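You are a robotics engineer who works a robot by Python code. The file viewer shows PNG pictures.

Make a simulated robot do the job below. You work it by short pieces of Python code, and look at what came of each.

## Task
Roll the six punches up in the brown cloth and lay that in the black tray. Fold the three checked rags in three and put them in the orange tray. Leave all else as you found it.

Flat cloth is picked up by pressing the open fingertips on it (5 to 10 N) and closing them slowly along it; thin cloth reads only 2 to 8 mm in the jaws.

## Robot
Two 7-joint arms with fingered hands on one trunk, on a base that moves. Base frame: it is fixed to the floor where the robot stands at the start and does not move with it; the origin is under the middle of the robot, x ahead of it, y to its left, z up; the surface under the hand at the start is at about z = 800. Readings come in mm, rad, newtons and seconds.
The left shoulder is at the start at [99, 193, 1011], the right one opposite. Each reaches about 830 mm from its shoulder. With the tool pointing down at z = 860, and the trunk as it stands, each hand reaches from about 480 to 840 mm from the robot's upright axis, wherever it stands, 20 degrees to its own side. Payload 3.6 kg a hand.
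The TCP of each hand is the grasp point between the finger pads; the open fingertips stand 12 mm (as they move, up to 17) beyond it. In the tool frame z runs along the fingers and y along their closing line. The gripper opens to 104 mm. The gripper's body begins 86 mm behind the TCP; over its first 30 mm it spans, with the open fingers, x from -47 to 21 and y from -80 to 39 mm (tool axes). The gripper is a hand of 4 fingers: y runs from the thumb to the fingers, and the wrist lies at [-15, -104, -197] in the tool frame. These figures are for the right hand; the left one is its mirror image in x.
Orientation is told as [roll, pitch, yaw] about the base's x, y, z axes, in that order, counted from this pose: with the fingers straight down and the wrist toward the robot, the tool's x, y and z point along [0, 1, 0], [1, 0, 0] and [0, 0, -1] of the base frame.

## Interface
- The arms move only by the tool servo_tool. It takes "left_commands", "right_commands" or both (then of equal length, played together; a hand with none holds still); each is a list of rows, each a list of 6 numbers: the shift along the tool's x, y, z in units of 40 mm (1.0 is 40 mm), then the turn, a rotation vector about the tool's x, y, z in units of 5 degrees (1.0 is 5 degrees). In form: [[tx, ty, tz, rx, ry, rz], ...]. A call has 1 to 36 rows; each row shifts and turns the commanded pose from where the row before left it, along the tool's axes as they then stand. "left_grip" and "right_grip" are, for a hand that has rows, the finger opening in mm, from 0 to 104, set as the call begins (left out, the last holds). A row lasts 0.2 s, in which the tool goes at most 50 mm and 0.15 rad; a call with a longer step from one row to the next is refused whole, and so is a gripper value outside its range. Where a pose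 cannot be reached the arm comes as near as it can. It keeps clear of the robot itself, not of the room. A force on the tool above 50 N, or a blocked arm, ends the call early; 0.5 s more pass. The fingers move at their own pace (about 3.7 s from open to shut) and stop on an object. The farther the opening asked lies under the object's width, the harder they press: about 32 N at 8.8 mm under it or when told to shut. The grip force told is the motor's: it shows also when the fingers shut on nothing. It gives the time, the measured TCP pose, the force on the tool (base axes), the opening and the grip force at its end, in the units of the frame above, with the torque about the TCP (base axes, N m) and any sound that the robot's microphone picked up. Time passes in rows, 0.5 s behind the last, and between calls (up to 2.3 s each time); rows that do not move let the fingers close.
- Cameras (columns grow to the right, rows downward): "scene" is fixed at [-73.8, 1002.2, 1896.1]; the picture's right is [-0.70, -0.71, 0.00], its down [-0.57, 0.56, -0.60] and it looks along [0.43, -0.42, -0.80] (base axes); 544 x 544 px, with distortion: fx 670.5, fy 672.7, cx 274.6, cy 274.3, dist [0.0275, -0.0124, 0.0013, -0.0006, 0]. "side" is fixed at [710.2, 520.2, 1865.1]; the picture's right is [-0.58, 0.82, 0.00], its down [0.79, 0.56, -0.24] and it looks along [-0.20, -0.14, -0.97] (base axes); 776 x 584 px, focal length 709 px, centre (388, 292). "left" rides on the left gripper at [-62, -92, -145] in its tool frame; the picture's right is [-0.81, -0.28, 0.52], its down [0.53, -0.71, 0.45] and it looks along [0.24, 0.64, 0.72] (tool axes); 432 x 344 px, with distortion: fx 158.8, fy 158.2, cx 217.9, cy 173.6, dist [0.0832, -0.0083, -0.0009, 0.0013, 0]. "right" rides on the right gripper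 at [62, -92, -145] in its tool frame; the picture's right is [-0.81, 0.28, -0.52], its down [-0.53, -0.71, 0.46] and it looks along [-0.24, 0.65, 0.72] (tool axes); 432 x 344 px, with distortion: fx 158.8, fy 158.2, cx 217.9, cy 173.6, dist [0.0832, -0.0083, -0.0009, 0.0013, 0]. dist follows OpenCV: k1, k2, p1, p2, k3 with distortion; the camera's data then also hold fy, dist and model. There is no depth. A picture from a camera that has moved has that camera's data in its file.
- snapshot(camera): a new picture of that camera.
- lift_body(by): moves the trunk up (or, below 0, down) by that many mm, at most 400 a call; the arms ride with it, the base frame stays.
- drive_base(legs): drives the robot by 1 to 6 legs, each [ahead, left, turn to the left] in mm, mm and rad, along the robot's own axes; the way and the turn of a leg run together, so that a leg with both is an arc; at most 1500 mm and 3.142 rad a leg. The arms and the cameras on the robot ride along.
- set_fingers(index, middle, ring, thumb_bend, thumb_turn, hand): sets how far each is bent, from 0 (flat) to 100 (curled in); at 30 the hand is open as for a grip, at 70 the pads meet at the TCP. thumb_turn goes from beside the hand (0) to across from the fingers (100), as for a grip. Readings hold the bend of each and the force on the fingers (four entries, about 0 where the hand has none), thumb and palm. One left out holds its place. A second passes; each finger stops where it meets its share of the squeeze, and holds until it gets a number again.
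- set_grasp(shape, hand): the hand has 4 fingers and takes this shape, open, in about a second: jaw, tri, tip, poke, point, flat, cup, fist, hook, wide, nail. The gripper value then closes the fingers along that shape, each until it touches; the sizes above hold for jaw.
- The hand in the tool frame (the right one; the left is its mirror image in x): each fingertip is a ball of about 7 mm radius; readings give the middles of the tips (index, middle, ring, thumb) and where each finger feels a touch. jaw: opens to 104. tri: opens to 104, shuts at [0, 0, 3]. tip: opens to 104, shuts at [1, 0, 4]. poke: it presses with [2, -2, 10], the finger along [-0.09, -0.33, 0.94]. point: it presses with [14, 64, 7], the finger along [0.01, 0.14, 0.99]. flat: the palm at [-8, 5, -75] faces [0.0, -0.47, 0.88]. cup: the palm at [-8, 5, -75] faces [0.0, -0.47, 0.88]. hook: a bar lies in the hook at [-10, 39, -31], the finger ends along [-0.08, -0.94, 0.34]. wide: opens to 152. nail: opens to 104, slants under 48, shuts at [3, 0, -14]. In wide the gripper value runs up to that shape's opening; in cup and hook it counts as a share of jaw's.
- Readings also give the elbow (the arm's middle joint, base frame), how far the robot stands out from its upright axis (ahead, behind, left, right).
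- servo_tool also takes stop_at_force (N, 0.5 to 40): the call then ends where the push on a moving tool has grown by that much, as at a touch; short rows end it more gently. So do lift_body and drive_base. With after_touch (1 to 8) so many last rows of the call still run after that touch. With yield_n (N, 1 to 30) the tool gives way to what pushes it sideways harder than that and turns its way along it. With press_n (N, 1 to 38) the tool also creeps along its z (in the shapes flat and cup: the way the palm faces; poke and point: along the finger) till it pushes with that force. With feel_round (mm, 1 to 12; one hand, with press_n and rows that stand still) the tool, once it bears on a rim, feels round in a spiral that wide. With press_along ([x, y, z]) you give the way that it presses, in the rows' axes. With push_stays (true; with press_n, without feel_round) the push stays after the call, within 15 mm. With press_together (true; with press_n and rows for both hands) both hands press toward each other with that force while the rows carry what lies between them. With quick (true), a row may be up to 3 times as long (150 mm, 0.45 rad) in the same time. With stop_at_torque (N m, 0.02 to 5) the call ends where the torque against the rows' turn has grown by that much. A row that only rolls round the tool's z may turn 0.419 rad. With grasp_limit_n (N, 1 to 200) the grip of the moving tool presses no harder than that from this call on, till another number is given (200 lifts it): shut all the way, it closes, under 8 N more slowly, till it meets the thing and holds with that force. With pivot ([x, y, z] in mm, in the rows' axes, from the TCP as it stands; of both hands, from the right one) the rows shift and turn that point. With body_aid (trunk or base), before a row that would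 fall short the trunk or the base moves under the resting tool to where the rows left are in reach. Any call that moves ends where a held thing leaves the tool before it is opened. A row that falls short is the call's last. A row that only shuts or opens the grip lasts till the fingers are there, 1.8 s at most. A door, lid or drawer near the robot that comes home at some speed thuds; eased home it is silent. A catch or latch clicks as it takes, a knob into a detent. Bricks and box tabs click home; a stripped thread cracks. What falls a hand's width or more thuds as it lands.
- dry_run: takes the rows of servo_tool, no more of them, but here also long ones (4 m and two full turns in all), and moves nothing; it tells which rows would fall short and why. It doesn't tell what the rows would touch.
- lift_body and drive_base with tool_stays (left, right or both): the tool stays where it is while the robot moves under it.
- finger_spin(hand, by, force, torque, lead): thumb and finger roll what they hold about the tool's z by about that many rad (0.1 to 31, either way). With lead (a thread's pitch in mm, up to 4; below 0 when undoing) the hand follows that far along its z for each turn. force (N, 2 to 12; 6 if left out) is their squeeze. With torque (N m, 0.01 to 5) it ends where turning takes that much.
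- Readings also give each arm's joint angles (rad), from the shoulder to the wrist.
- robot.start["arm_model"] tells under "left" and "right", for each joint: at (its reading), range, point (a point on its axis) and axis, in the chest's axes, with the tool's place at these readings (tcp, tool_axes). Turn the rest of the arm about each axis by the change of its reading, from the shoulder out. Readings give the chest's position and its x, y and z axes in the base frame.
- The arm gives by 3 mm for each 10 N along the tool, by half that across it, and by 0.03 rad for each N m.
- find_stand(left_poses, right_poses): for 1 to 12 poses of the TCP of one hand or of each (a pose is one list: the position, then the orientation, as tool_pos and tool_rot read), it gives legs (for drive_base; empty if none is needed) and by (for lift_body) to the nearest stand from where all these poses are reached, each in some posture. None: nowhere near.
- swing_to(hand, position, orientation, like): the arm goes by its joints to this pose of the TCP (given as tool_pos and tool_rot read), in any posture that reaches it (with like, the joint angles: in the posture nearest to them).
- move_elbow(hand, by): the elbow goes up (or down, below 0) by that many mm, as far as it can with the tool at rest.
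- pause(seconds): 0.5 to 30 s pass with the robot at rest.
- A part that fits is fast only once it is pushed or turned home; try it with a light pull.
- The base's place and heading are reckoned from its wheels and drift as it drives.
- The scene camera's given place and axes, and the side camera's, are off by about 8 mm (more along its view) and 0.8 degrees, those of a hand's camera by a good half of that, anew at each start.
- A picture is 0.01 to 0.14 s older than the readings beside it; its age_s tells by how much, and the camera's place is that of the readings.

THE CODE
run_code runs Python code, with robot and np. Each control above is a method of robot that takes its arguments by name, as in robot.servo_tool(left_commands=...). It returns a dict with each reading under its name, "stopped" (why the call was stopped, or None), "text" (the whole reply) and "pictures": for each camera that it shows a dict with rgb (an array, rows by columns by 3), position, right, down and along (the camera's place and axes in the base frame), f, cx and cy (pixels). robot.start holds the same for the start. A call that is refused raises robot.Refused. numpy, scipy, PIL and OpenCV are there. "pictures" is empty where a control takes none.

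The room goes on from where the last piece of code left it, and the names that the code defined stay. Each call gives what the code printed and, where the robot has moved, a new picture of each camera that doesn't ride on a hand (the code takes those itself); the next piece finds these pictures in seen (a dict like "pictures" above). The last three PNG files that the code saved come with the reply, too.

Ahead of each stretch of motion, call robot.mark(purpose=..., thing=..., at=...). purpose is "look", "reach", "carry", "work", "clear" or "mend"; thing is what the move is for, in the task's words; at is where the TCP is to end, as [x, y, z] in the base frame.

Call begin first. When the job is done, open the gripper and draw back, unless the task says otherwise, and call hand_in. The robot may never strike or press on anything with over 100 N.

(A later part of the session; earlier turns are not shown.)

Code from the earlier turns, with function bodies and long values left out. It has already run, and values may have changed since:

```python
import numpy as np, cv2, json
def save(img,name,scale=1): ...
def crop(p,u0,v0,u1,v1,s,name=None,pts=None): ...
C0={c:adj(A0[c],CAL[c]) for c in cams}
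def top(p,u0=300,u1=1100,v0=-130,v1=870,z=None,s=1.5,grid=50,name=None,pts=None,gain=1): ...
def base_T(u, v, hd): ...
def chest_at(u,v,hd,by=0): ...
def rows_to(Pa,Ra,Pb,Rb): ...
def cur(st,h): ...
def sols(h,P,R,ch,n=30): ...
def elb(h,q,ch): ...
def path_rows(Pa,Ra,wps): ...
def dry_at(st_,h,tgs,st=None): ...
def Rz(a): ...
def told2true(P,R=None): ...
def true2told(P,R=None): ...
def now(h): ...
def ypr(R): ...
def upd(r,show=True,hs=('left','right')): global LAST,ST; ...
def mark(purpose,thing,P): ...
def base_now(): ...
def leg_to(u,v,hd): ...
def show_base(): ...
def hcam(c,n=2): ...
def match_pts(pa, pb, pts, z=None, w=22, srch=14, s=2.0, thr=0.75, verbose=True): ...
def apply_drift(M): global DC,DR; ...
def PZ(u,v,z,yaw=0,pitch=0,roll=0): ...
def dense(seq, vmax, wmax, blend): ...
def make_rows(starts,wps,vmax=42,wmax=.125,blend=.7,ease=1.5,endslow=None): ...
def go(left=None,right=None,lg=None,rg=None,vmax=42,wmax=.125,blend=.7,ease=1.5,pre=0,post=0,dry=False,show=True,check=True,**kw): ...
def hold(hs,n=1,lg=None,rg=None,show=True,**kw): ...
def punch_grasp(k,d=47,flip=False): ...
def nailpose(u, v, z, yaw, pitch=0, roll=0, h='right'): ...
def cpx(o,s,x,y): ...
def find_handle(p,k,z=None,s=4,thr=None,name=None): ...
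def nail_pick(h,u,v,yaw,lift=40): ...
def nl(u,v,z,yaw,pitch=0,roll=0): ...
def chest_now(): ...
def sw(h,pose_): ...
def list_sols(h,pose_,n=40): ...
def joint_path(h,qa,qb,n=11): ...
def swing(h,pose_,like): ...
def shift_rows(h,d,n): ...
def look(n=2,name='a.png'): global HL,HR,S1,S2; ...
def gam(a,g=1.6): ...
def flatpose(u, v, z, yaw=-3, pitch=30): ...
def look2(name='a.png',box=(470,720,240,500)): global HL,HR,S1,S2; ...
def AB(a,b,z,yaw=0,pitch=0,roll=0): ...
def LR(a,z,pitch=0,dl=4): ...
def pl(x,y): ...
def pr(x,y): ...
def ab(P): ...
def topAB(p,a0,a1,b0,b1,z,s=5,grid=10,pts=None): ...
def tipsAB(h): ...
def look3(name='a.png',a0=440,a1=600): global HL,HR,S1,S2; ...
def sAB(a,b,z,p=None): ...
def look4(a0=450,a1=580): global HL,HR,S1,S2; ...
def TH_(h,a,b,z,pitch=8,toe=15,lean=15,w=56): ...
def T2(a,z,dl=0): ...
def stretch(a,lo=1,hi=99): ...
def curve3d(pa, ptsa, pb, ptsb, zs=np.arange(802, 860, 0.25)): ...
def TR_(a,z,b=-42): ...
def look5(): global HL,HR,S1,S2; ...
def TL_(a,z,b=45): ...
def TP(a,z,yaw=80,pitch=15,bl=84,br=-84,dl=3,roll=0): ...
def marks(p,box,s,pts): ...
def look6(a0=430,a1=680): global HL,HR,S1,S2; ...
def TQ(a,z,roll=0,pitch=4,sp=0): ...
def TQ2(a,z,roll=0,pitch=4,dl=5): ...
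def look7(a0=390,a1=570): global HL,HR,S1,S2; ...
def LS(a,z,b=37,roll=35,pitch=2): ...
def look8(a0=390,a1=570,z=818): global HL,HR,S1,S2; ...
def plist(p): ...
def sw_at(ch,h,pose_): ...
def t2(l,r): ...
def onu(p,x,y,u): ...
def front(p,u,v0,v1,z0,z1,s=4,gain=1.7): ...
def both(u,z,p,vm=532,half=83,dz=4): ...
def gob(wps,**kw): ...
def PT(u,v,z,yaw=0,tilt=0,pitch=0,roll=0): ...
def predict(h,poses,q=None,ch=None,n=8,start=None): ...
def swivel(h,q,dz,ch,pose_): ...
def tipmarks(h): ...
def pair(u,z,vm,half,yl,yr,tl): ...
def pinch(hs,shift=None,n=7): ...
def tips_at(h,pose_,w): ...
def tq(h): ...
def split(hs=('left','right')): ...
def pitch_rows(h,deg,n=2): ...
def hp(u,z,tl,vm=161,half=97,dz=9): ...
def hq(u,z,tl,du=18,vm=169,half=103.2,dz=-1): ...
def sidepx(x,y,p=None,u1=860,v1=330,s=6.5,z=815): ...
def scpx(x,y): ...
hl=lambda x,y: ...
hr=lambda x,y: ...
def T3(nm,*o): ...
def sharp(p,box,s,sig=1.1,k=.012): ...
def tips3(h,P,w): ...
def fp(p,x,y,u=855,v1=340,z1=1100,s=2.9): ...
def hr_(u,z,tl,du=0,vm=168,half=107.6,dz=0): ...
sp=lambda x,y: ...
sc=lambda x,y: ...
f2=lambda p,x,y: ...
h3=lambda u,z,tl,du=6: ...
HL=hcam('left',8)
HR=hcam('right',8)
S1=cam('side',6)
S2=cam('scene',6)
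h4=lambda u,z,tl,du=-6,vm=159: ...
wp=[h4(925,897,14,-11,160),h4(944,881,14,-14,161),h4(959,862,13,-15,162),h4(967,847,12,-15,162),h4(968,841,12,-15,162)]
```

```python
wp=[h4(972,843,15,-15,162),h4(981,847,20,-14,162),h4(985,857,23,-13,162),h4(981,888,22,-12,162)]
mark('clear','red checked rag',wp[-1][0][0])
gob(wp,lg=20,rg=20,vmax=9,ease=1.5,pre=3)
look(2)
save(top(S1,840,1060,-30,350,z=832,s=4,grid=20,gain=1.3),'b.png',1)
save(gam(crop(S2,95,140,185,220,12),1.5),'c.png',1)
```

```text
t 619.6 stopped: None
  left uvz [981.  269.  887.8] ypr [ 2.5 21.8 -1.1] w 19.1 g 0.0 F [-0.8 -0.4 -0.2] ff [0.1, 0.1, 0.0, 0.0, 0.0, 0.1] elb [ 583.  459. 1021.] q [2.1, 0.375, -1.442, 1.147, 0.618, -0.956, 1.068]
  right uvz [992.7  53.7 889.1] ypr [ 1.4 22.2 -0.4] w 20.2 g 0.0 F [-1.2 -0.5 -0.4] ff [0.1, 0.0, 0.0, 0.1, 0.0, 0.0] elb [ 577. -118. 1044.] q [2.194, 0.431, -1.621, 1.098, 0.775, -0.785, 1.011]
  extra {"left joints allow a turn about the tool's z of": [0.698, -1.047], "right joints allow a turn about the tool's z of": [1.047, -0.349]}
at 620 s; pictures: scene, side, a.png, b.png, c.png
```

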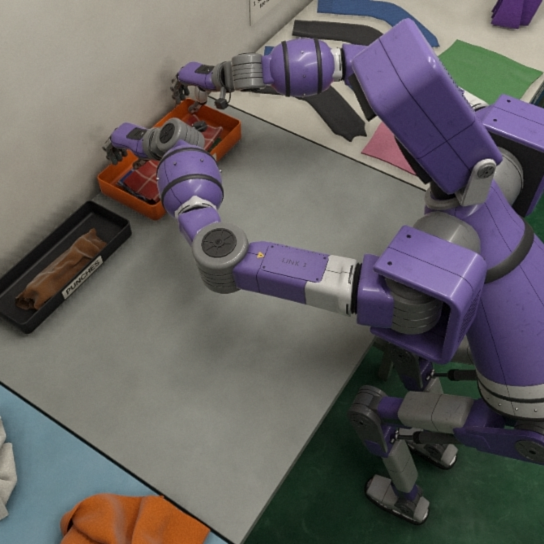

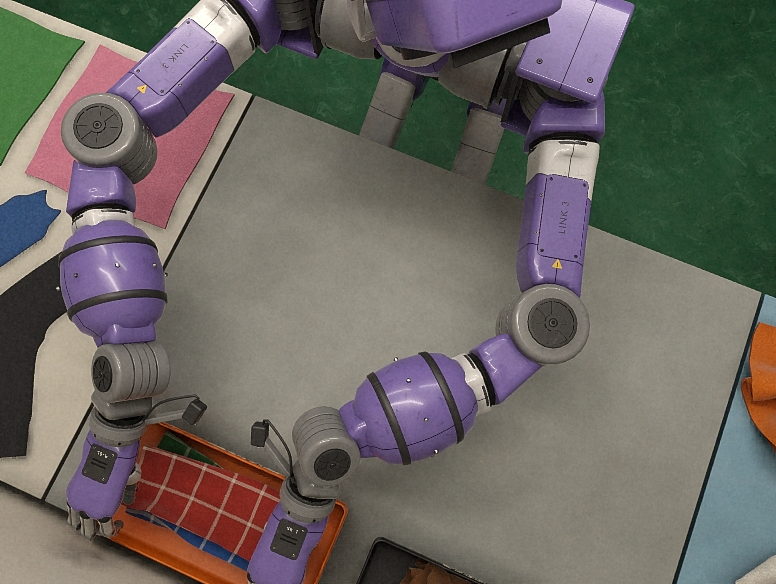

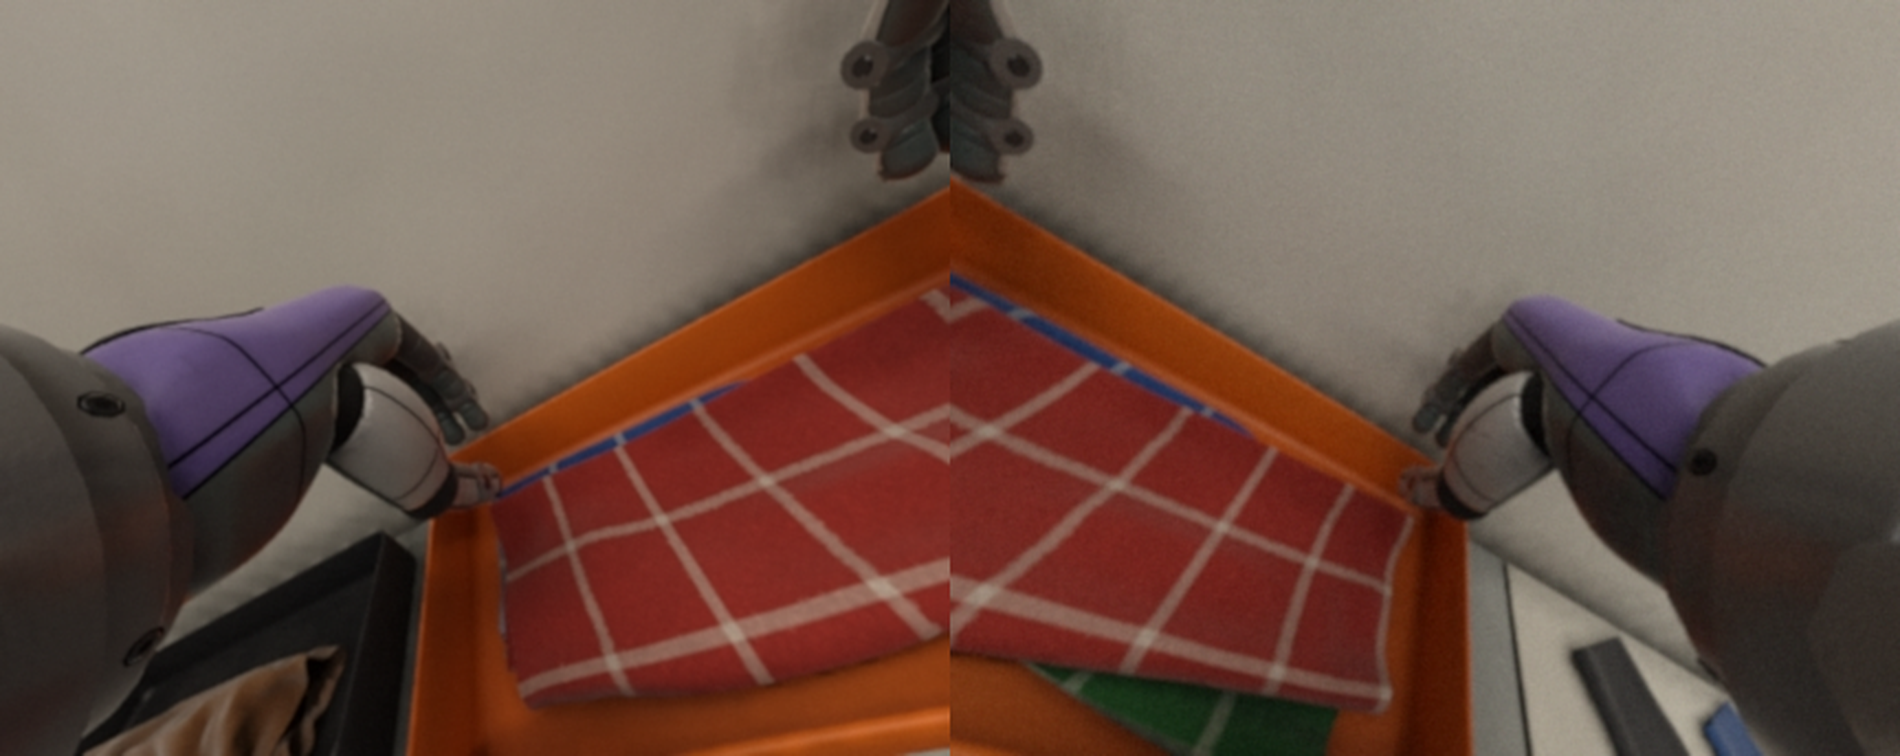

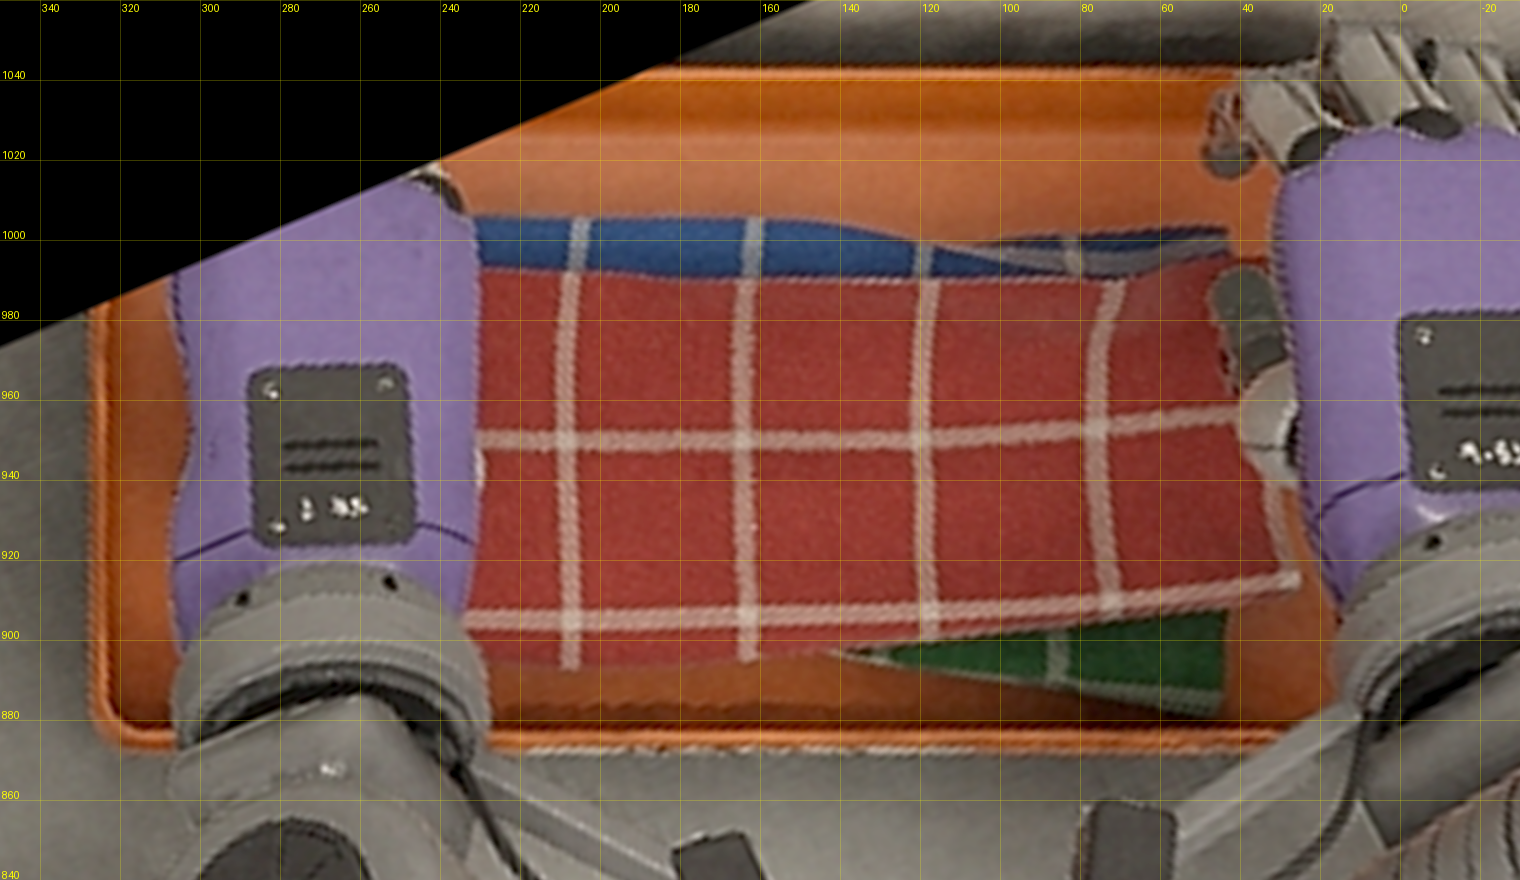

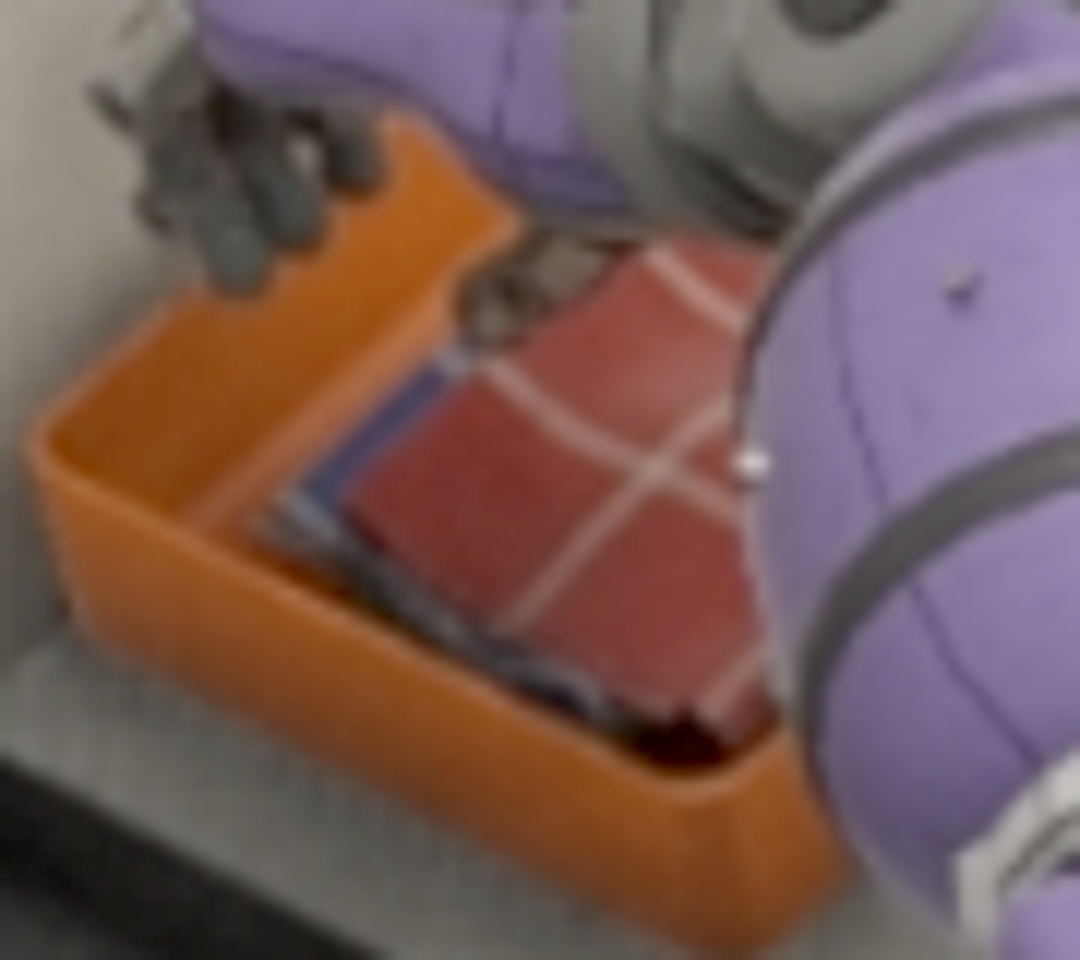

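```python
for l,r in [((765,483),(1118,485)),((665,521),(987,432)),((893,430),(1220,528)),((733,632),(985,592)),((880,587),(1147,637)),((697,402),(1190,408)),((620,440),(1094,366)),((800,358),(1274,450)),((765,682),(955,622)),((935,635),(1128,668))]:
    print(t2(l,r))
sp=lambda x,y:sidepx(x,y,S1,1060,350,4,832)
hl2=lambda x,y:(HL,x/2.2-.5,y/2.2-.5);hr2=lambda x,y:(HR,(x-950)/2.2-.5,y/2.2-.5)
sc=lambda x,y:(S2,95+x/12-.5,140+y/12-.5)
T3('x1',hl2(572,547),sc(658,468));T3('apex1',hl2(549,476),sc(492,365));T3('edge',hl2(509,580),sc(505,625));T3('near',hl2(522,693),sc(705,712))
T3('r',hr2(1312,562),sp(1097,430));T3('r2',hr2(1385,695),sp(1295,580));T3('r3',hr2(1350,487),sp(1115,283))
```

```text
(array([951., 163., 819.]), array([0.3, 0.3]))
(array([948., 207., 823.]), array([0.3, 0.3]))
(array([949., 119., 824.]), array([0.6, 0.6]))
(array([972., 212., 640.]), array([0.4, 0.4]))
(array([979., 118., 631.]), array([0.6, 0.6]))
(array([986., 164., 841.]), array([0.9, 0.9]))
(array([985., 205., 840.]), array([1.7, 1.7]))
(array([986., 119., 841.]), array([0.1, 0.1]))
(array([952., 211., 634.]), array([5.3, 5.3]))
(array([956., 116., 634.]), array([4.2, 4.2]))
x1 [949. 251. 832.] [1.6 1.6]
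apex1 [989. 250. 837.] [0.4 0.4]
edge [951. 293. 824.] [2.3 2.3]
near [905. 291. 827.] [2.3 2.3]
r [954.  73. 822.] [0.3 0.3]
r2 [915.  25. 828.] [0.4 0.4]
r3 [987.  74. 843.] [0.2 0.2]
at 620 s; pictures: none, as the robot has not moved
```

```python
Lw=[PT(925,275,930,0,18),PT(720,315,1005,-5,10)]
Rw=[PT(935,50,930,0,18),PT(720,20,1005,5,10)]
mark('clear','checked rags',Lw[-1][0])
go(Lw,Rw,lg=80,rg=80,vmax=34,ease=1.5,post=1)
look(3)
save(top(S1,840,1060,-30,350,z=828,s=4,grid=20,gain=1.3),'b.png',1)
save(gam(crop(S2,0,85,260,345,6),1.4),'c.png',1)
```

```text
t 622.5 stopped: None
  left uvz [ 719.1  315.  1004.8] ypr [-4.9 10.   0.9] w 82.3 g 0.1 F [-0.6 -0.2  0. ] ff [0.1, 0.1, 0.1, 0.0, 0.0, 0.0] elb [ 494.  598. 1088.] q [2.358, 0.899, -1.262, 2.169, 1.14, -1.56, 1.131]
  right uvz [ 719.1   21.  1004.6] ypr [ 5.2 10.2 -1. ] w 80.4 g 0.0 F [-0.8 -0.2 -0.4] ff [0.0, 0.0, 0.0, 0.1, 0.0, 0.0] elb [ 464. -259. 1116.] q [2.56, 0.988, -1.503, 2.176, 1.206, -1.408, 1.127]
  extra {"left joints allow a turn about the tool's z of": [3.665, -2.269], "right joints allow a turn about the tool's z of": [2.269, -3.665]}
at 623 s; pictures: scene, side, a.png, b.png, c.png
```

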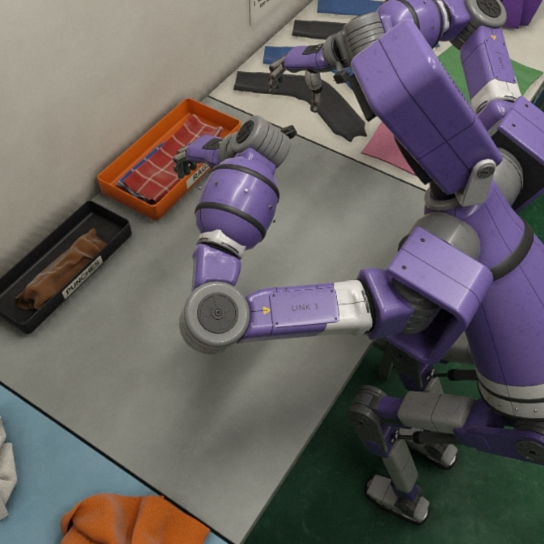

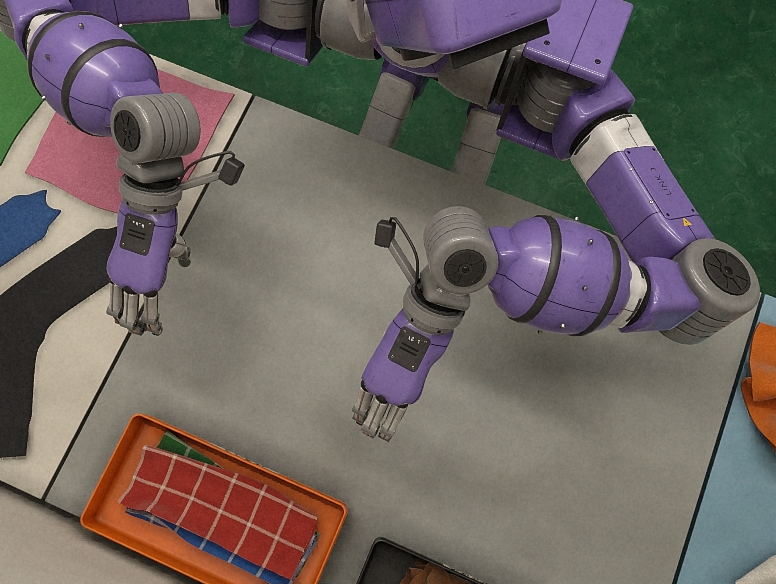

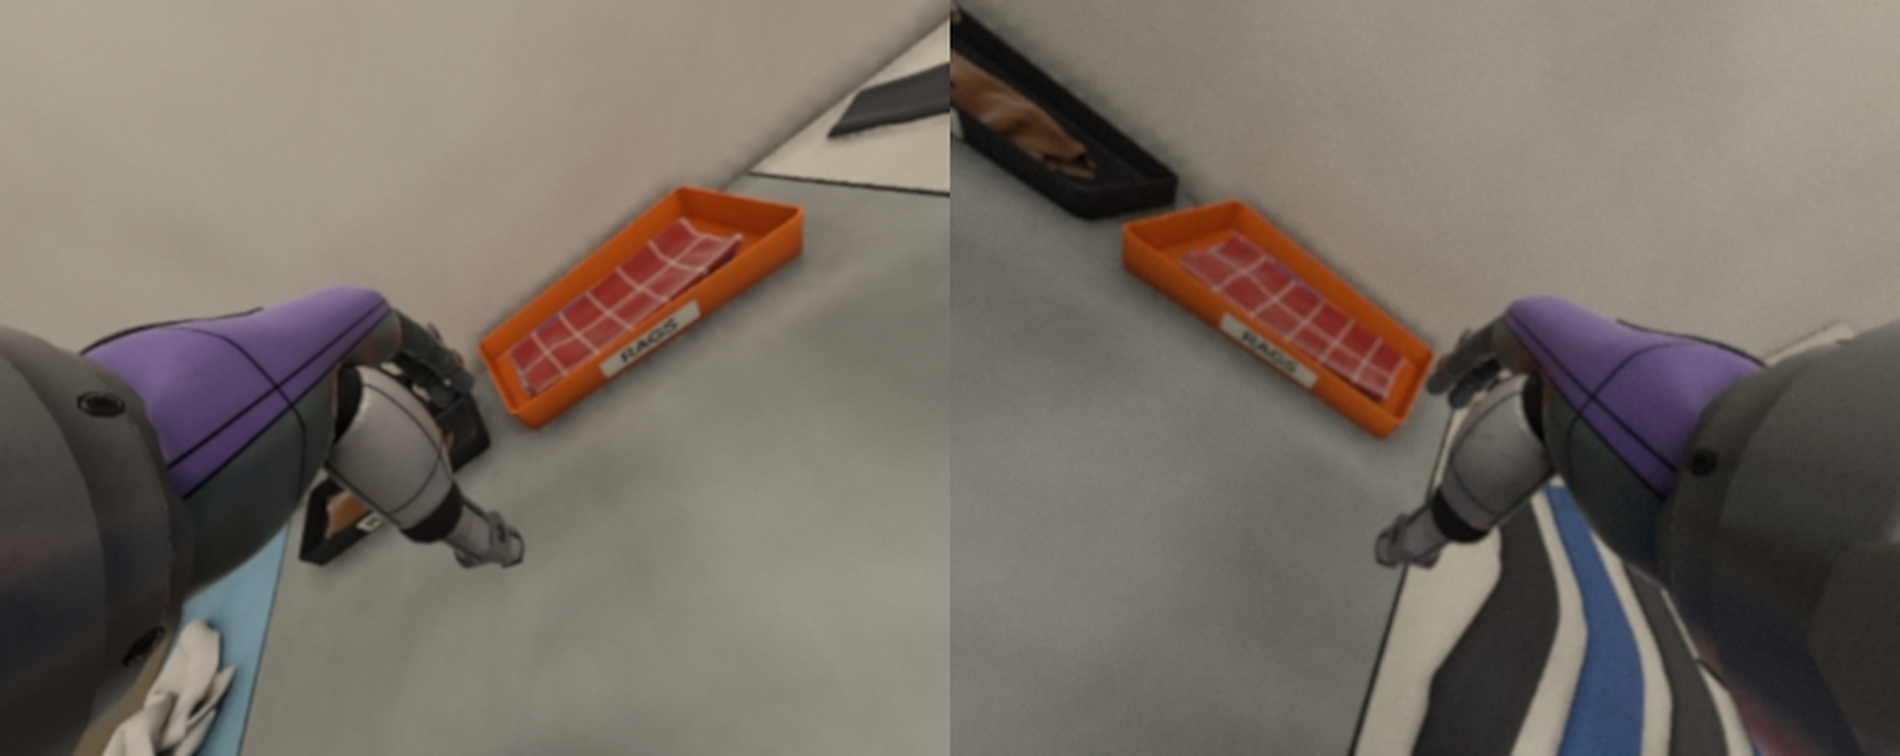

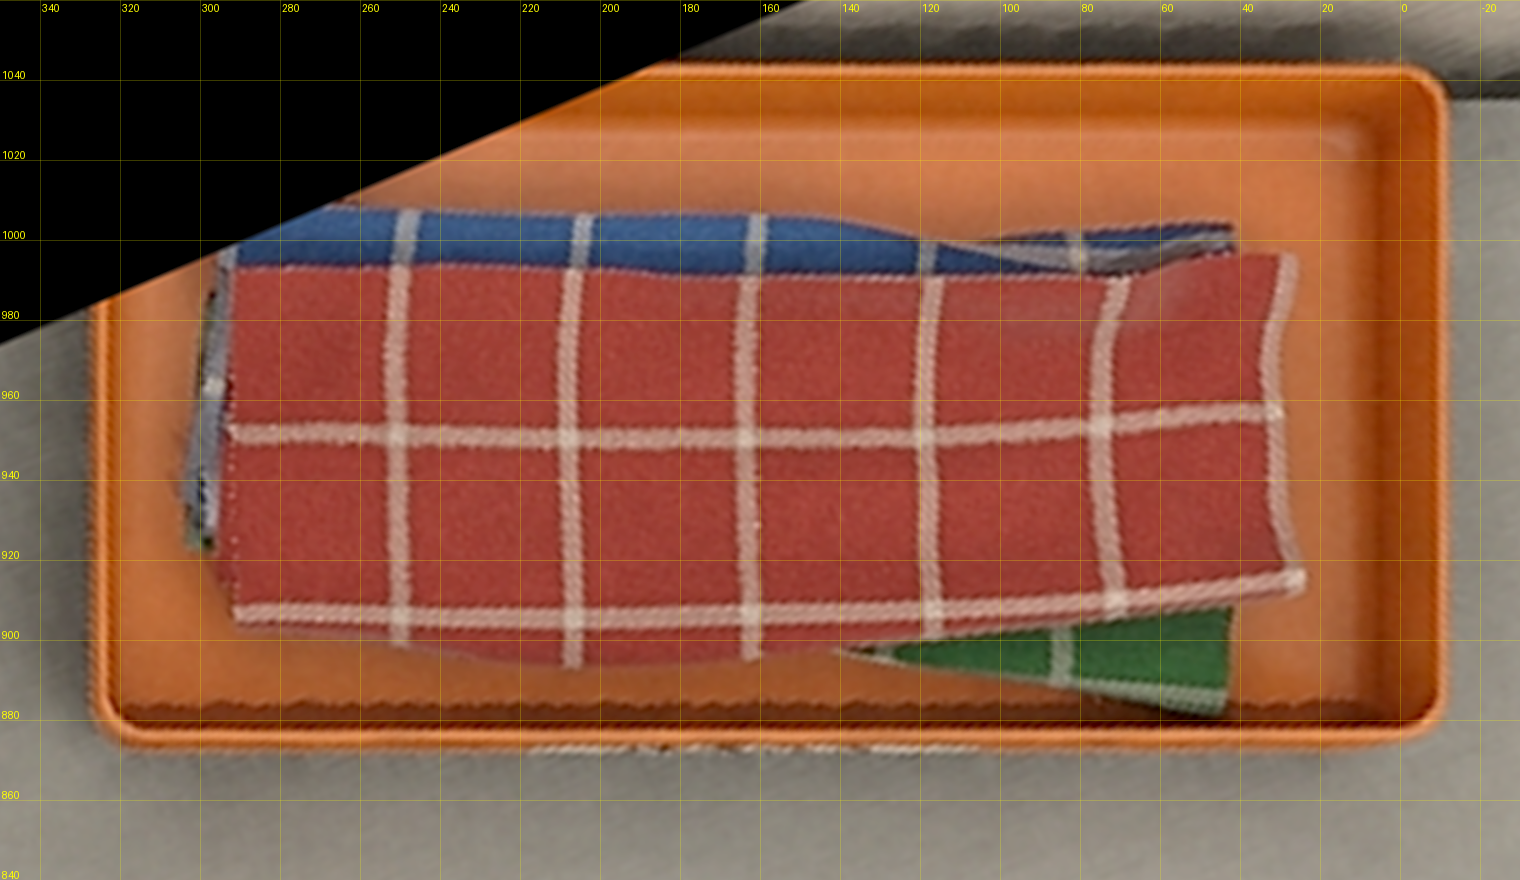

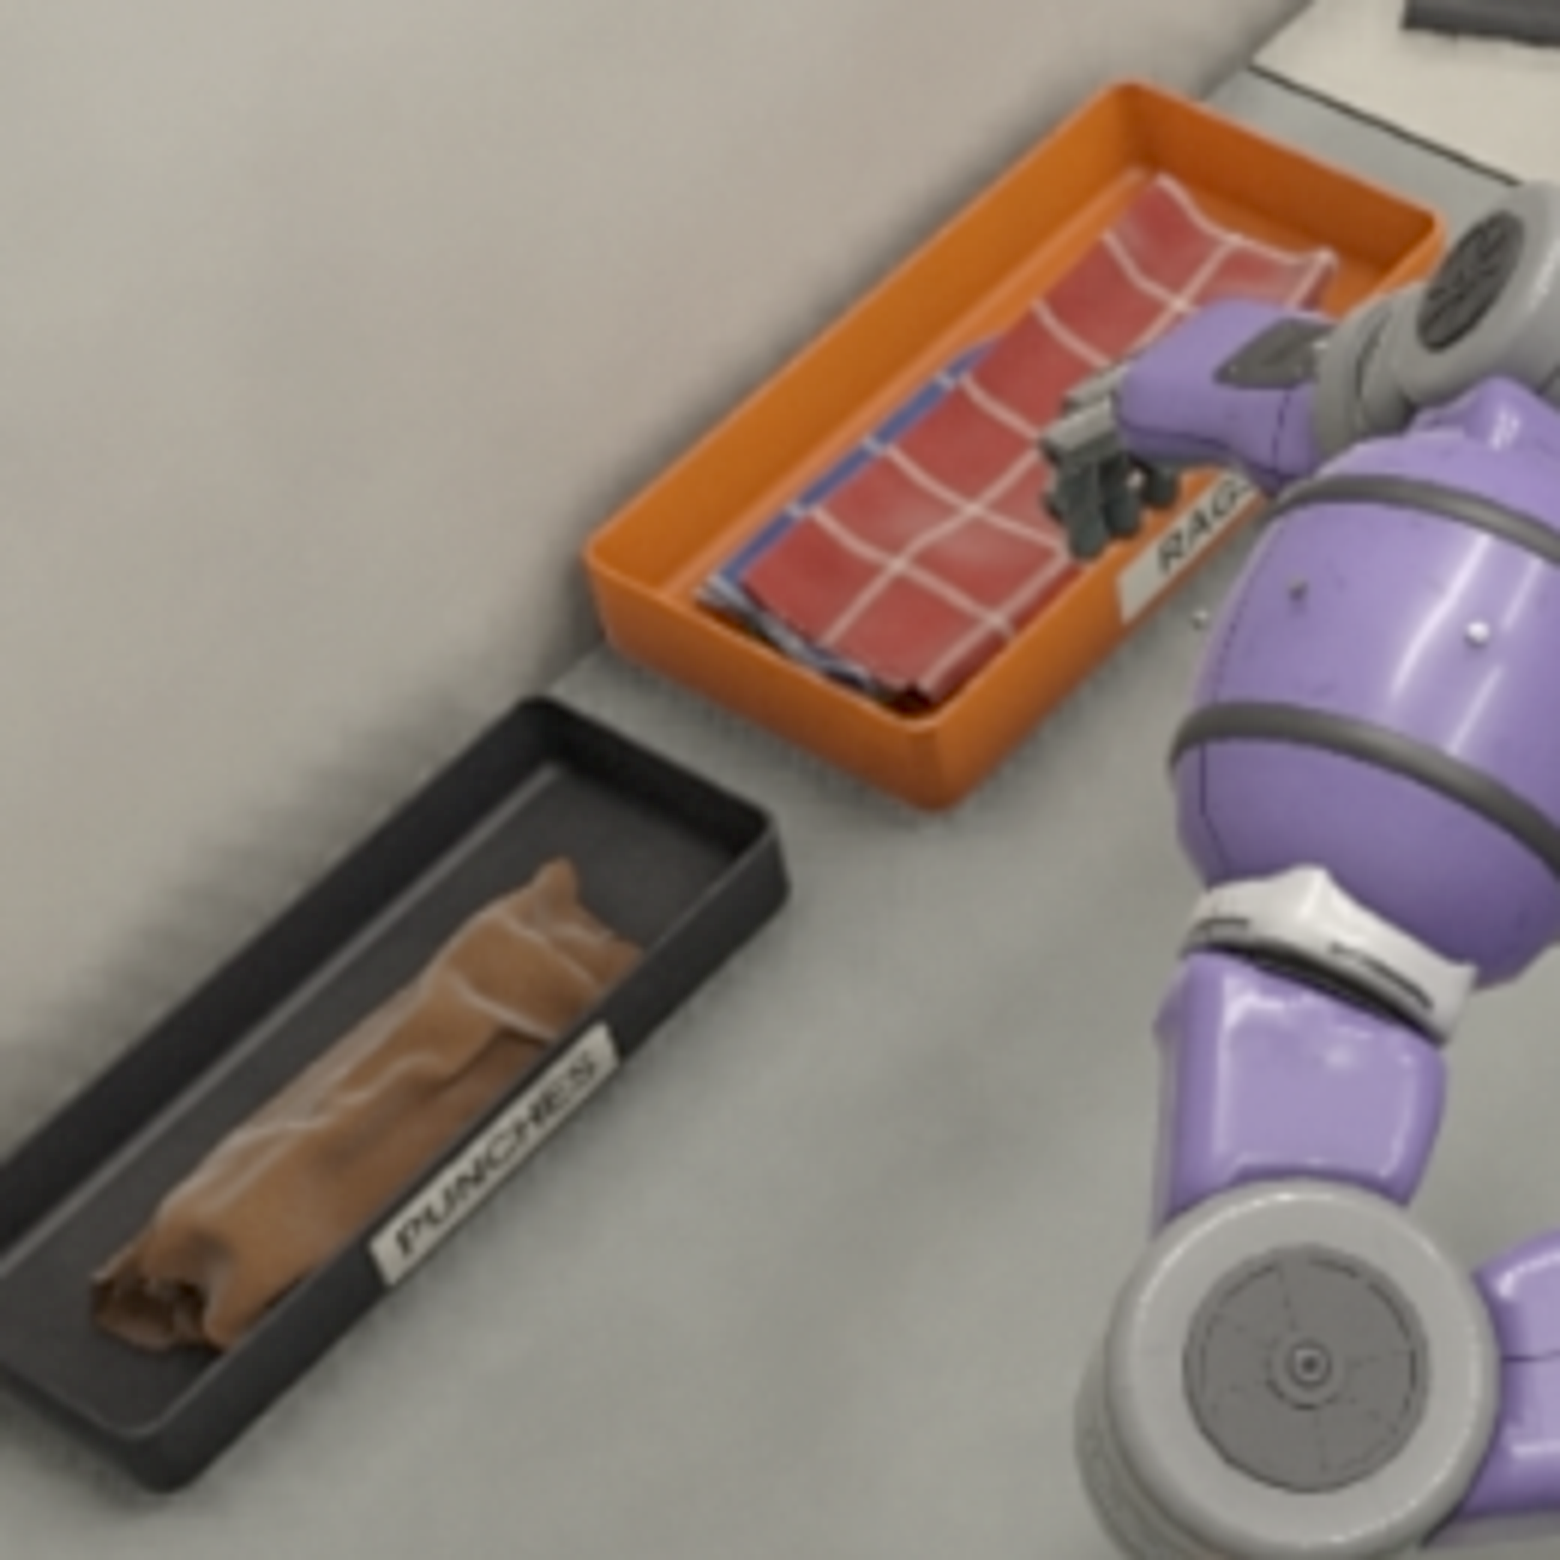

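```python
save(np.hstack([C0['side']['rgb'],S1['rgb']]),'a.png',1.2)
save(np.hstack([C0['scene']['rgb'],S2['rgb']]),'b.png',1.7)
```

```text
at 623 s; pictures: a.png, b.png
```

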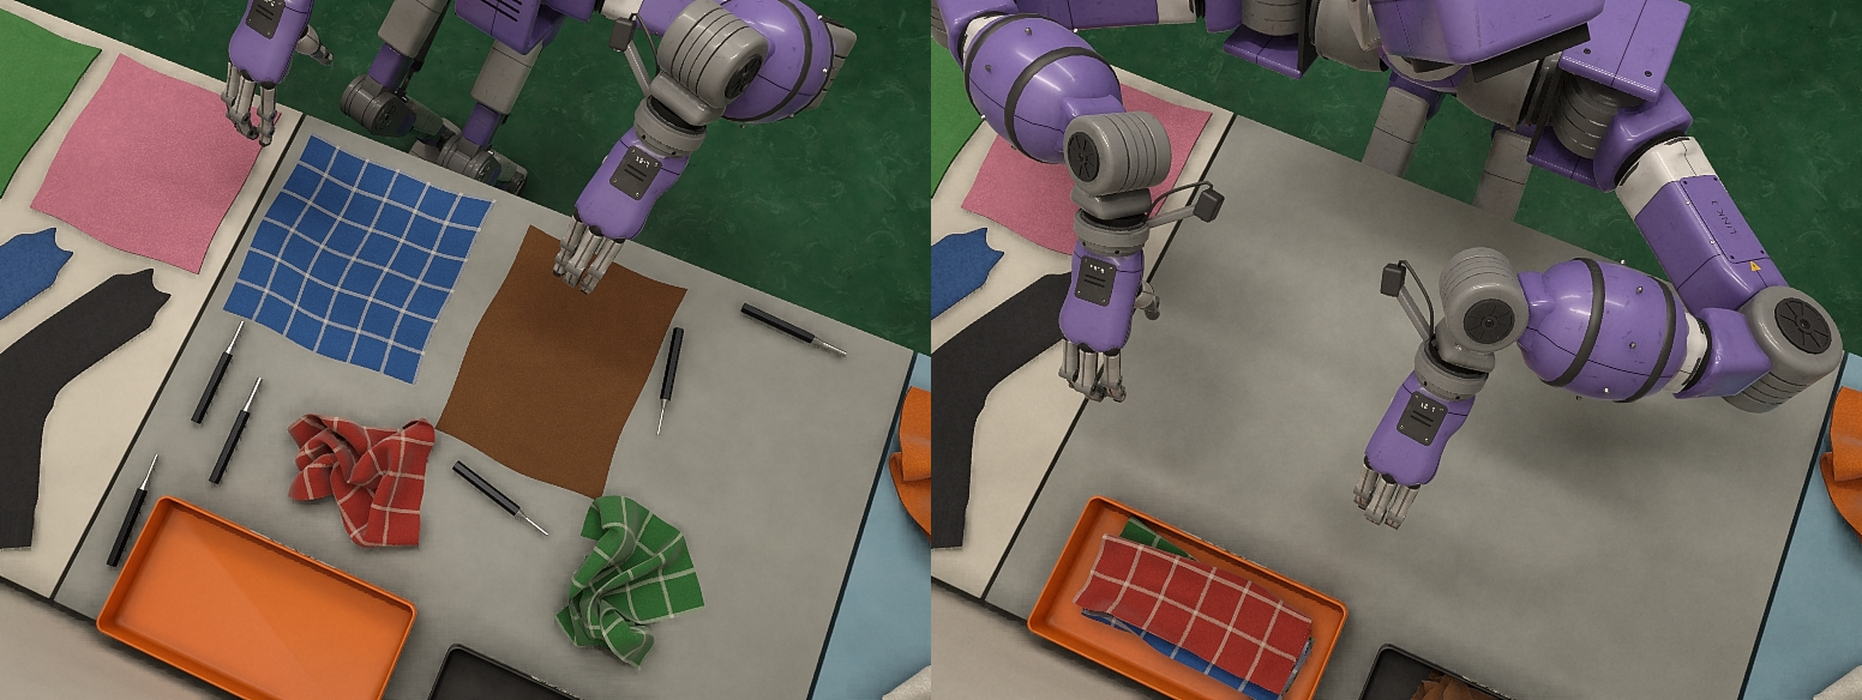

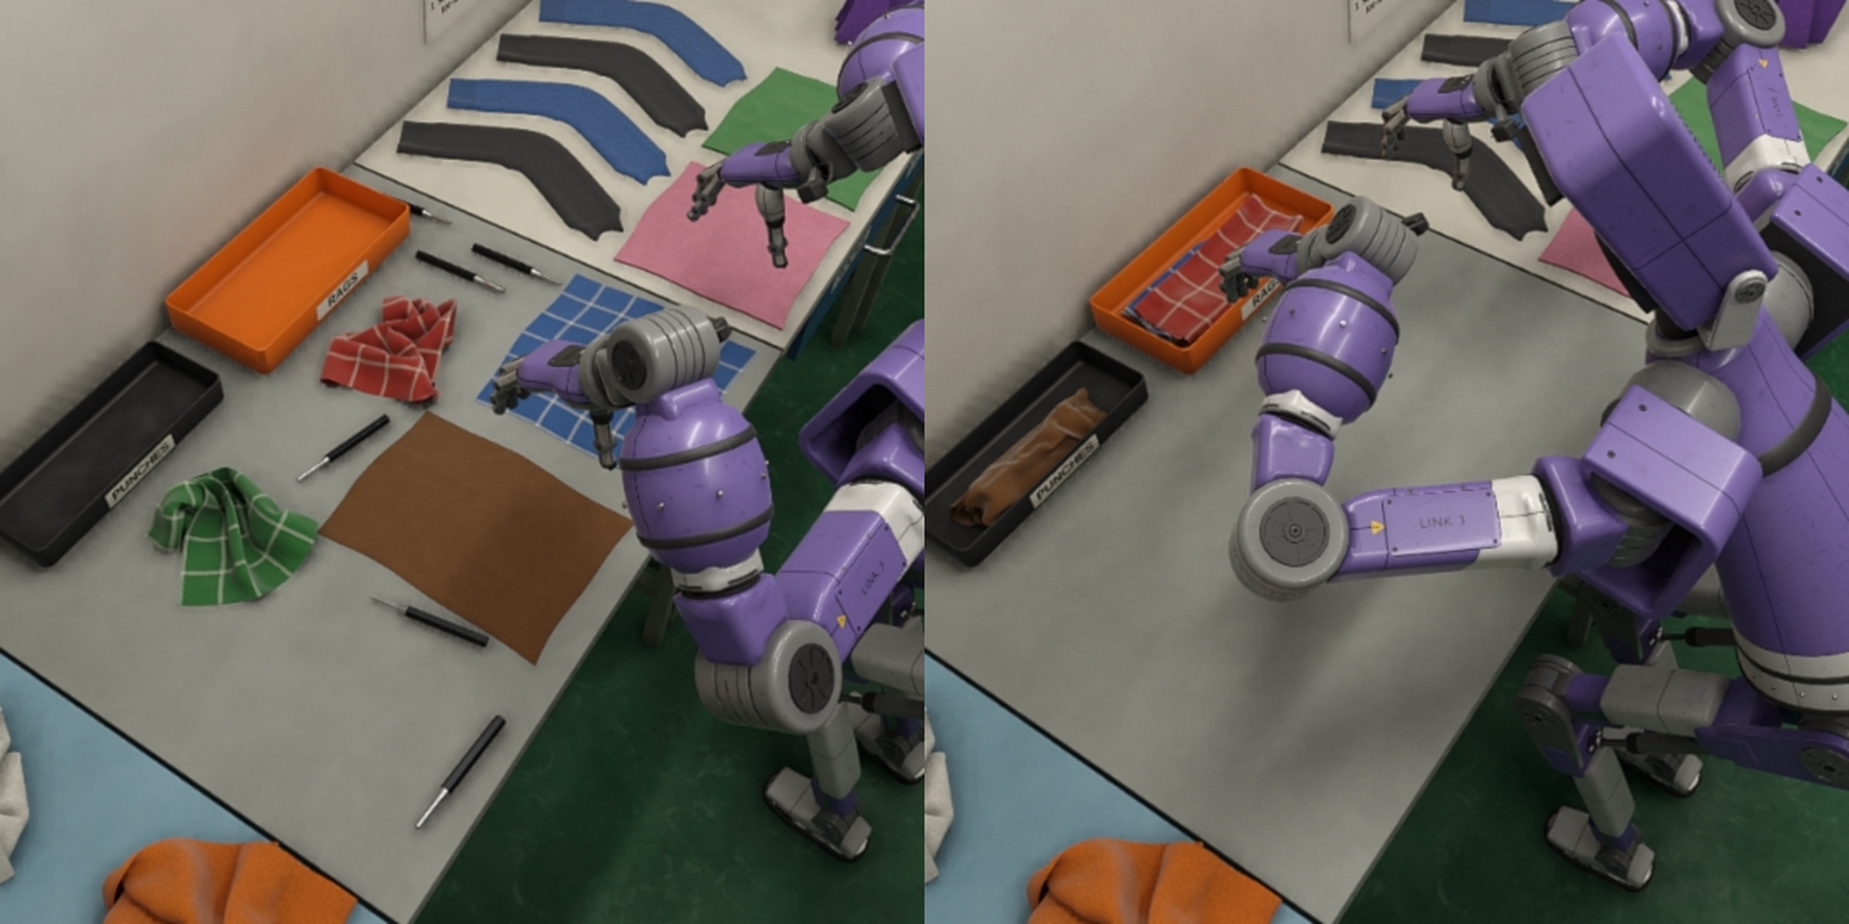

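Request:
hand_in()

```text
Handed in.
```

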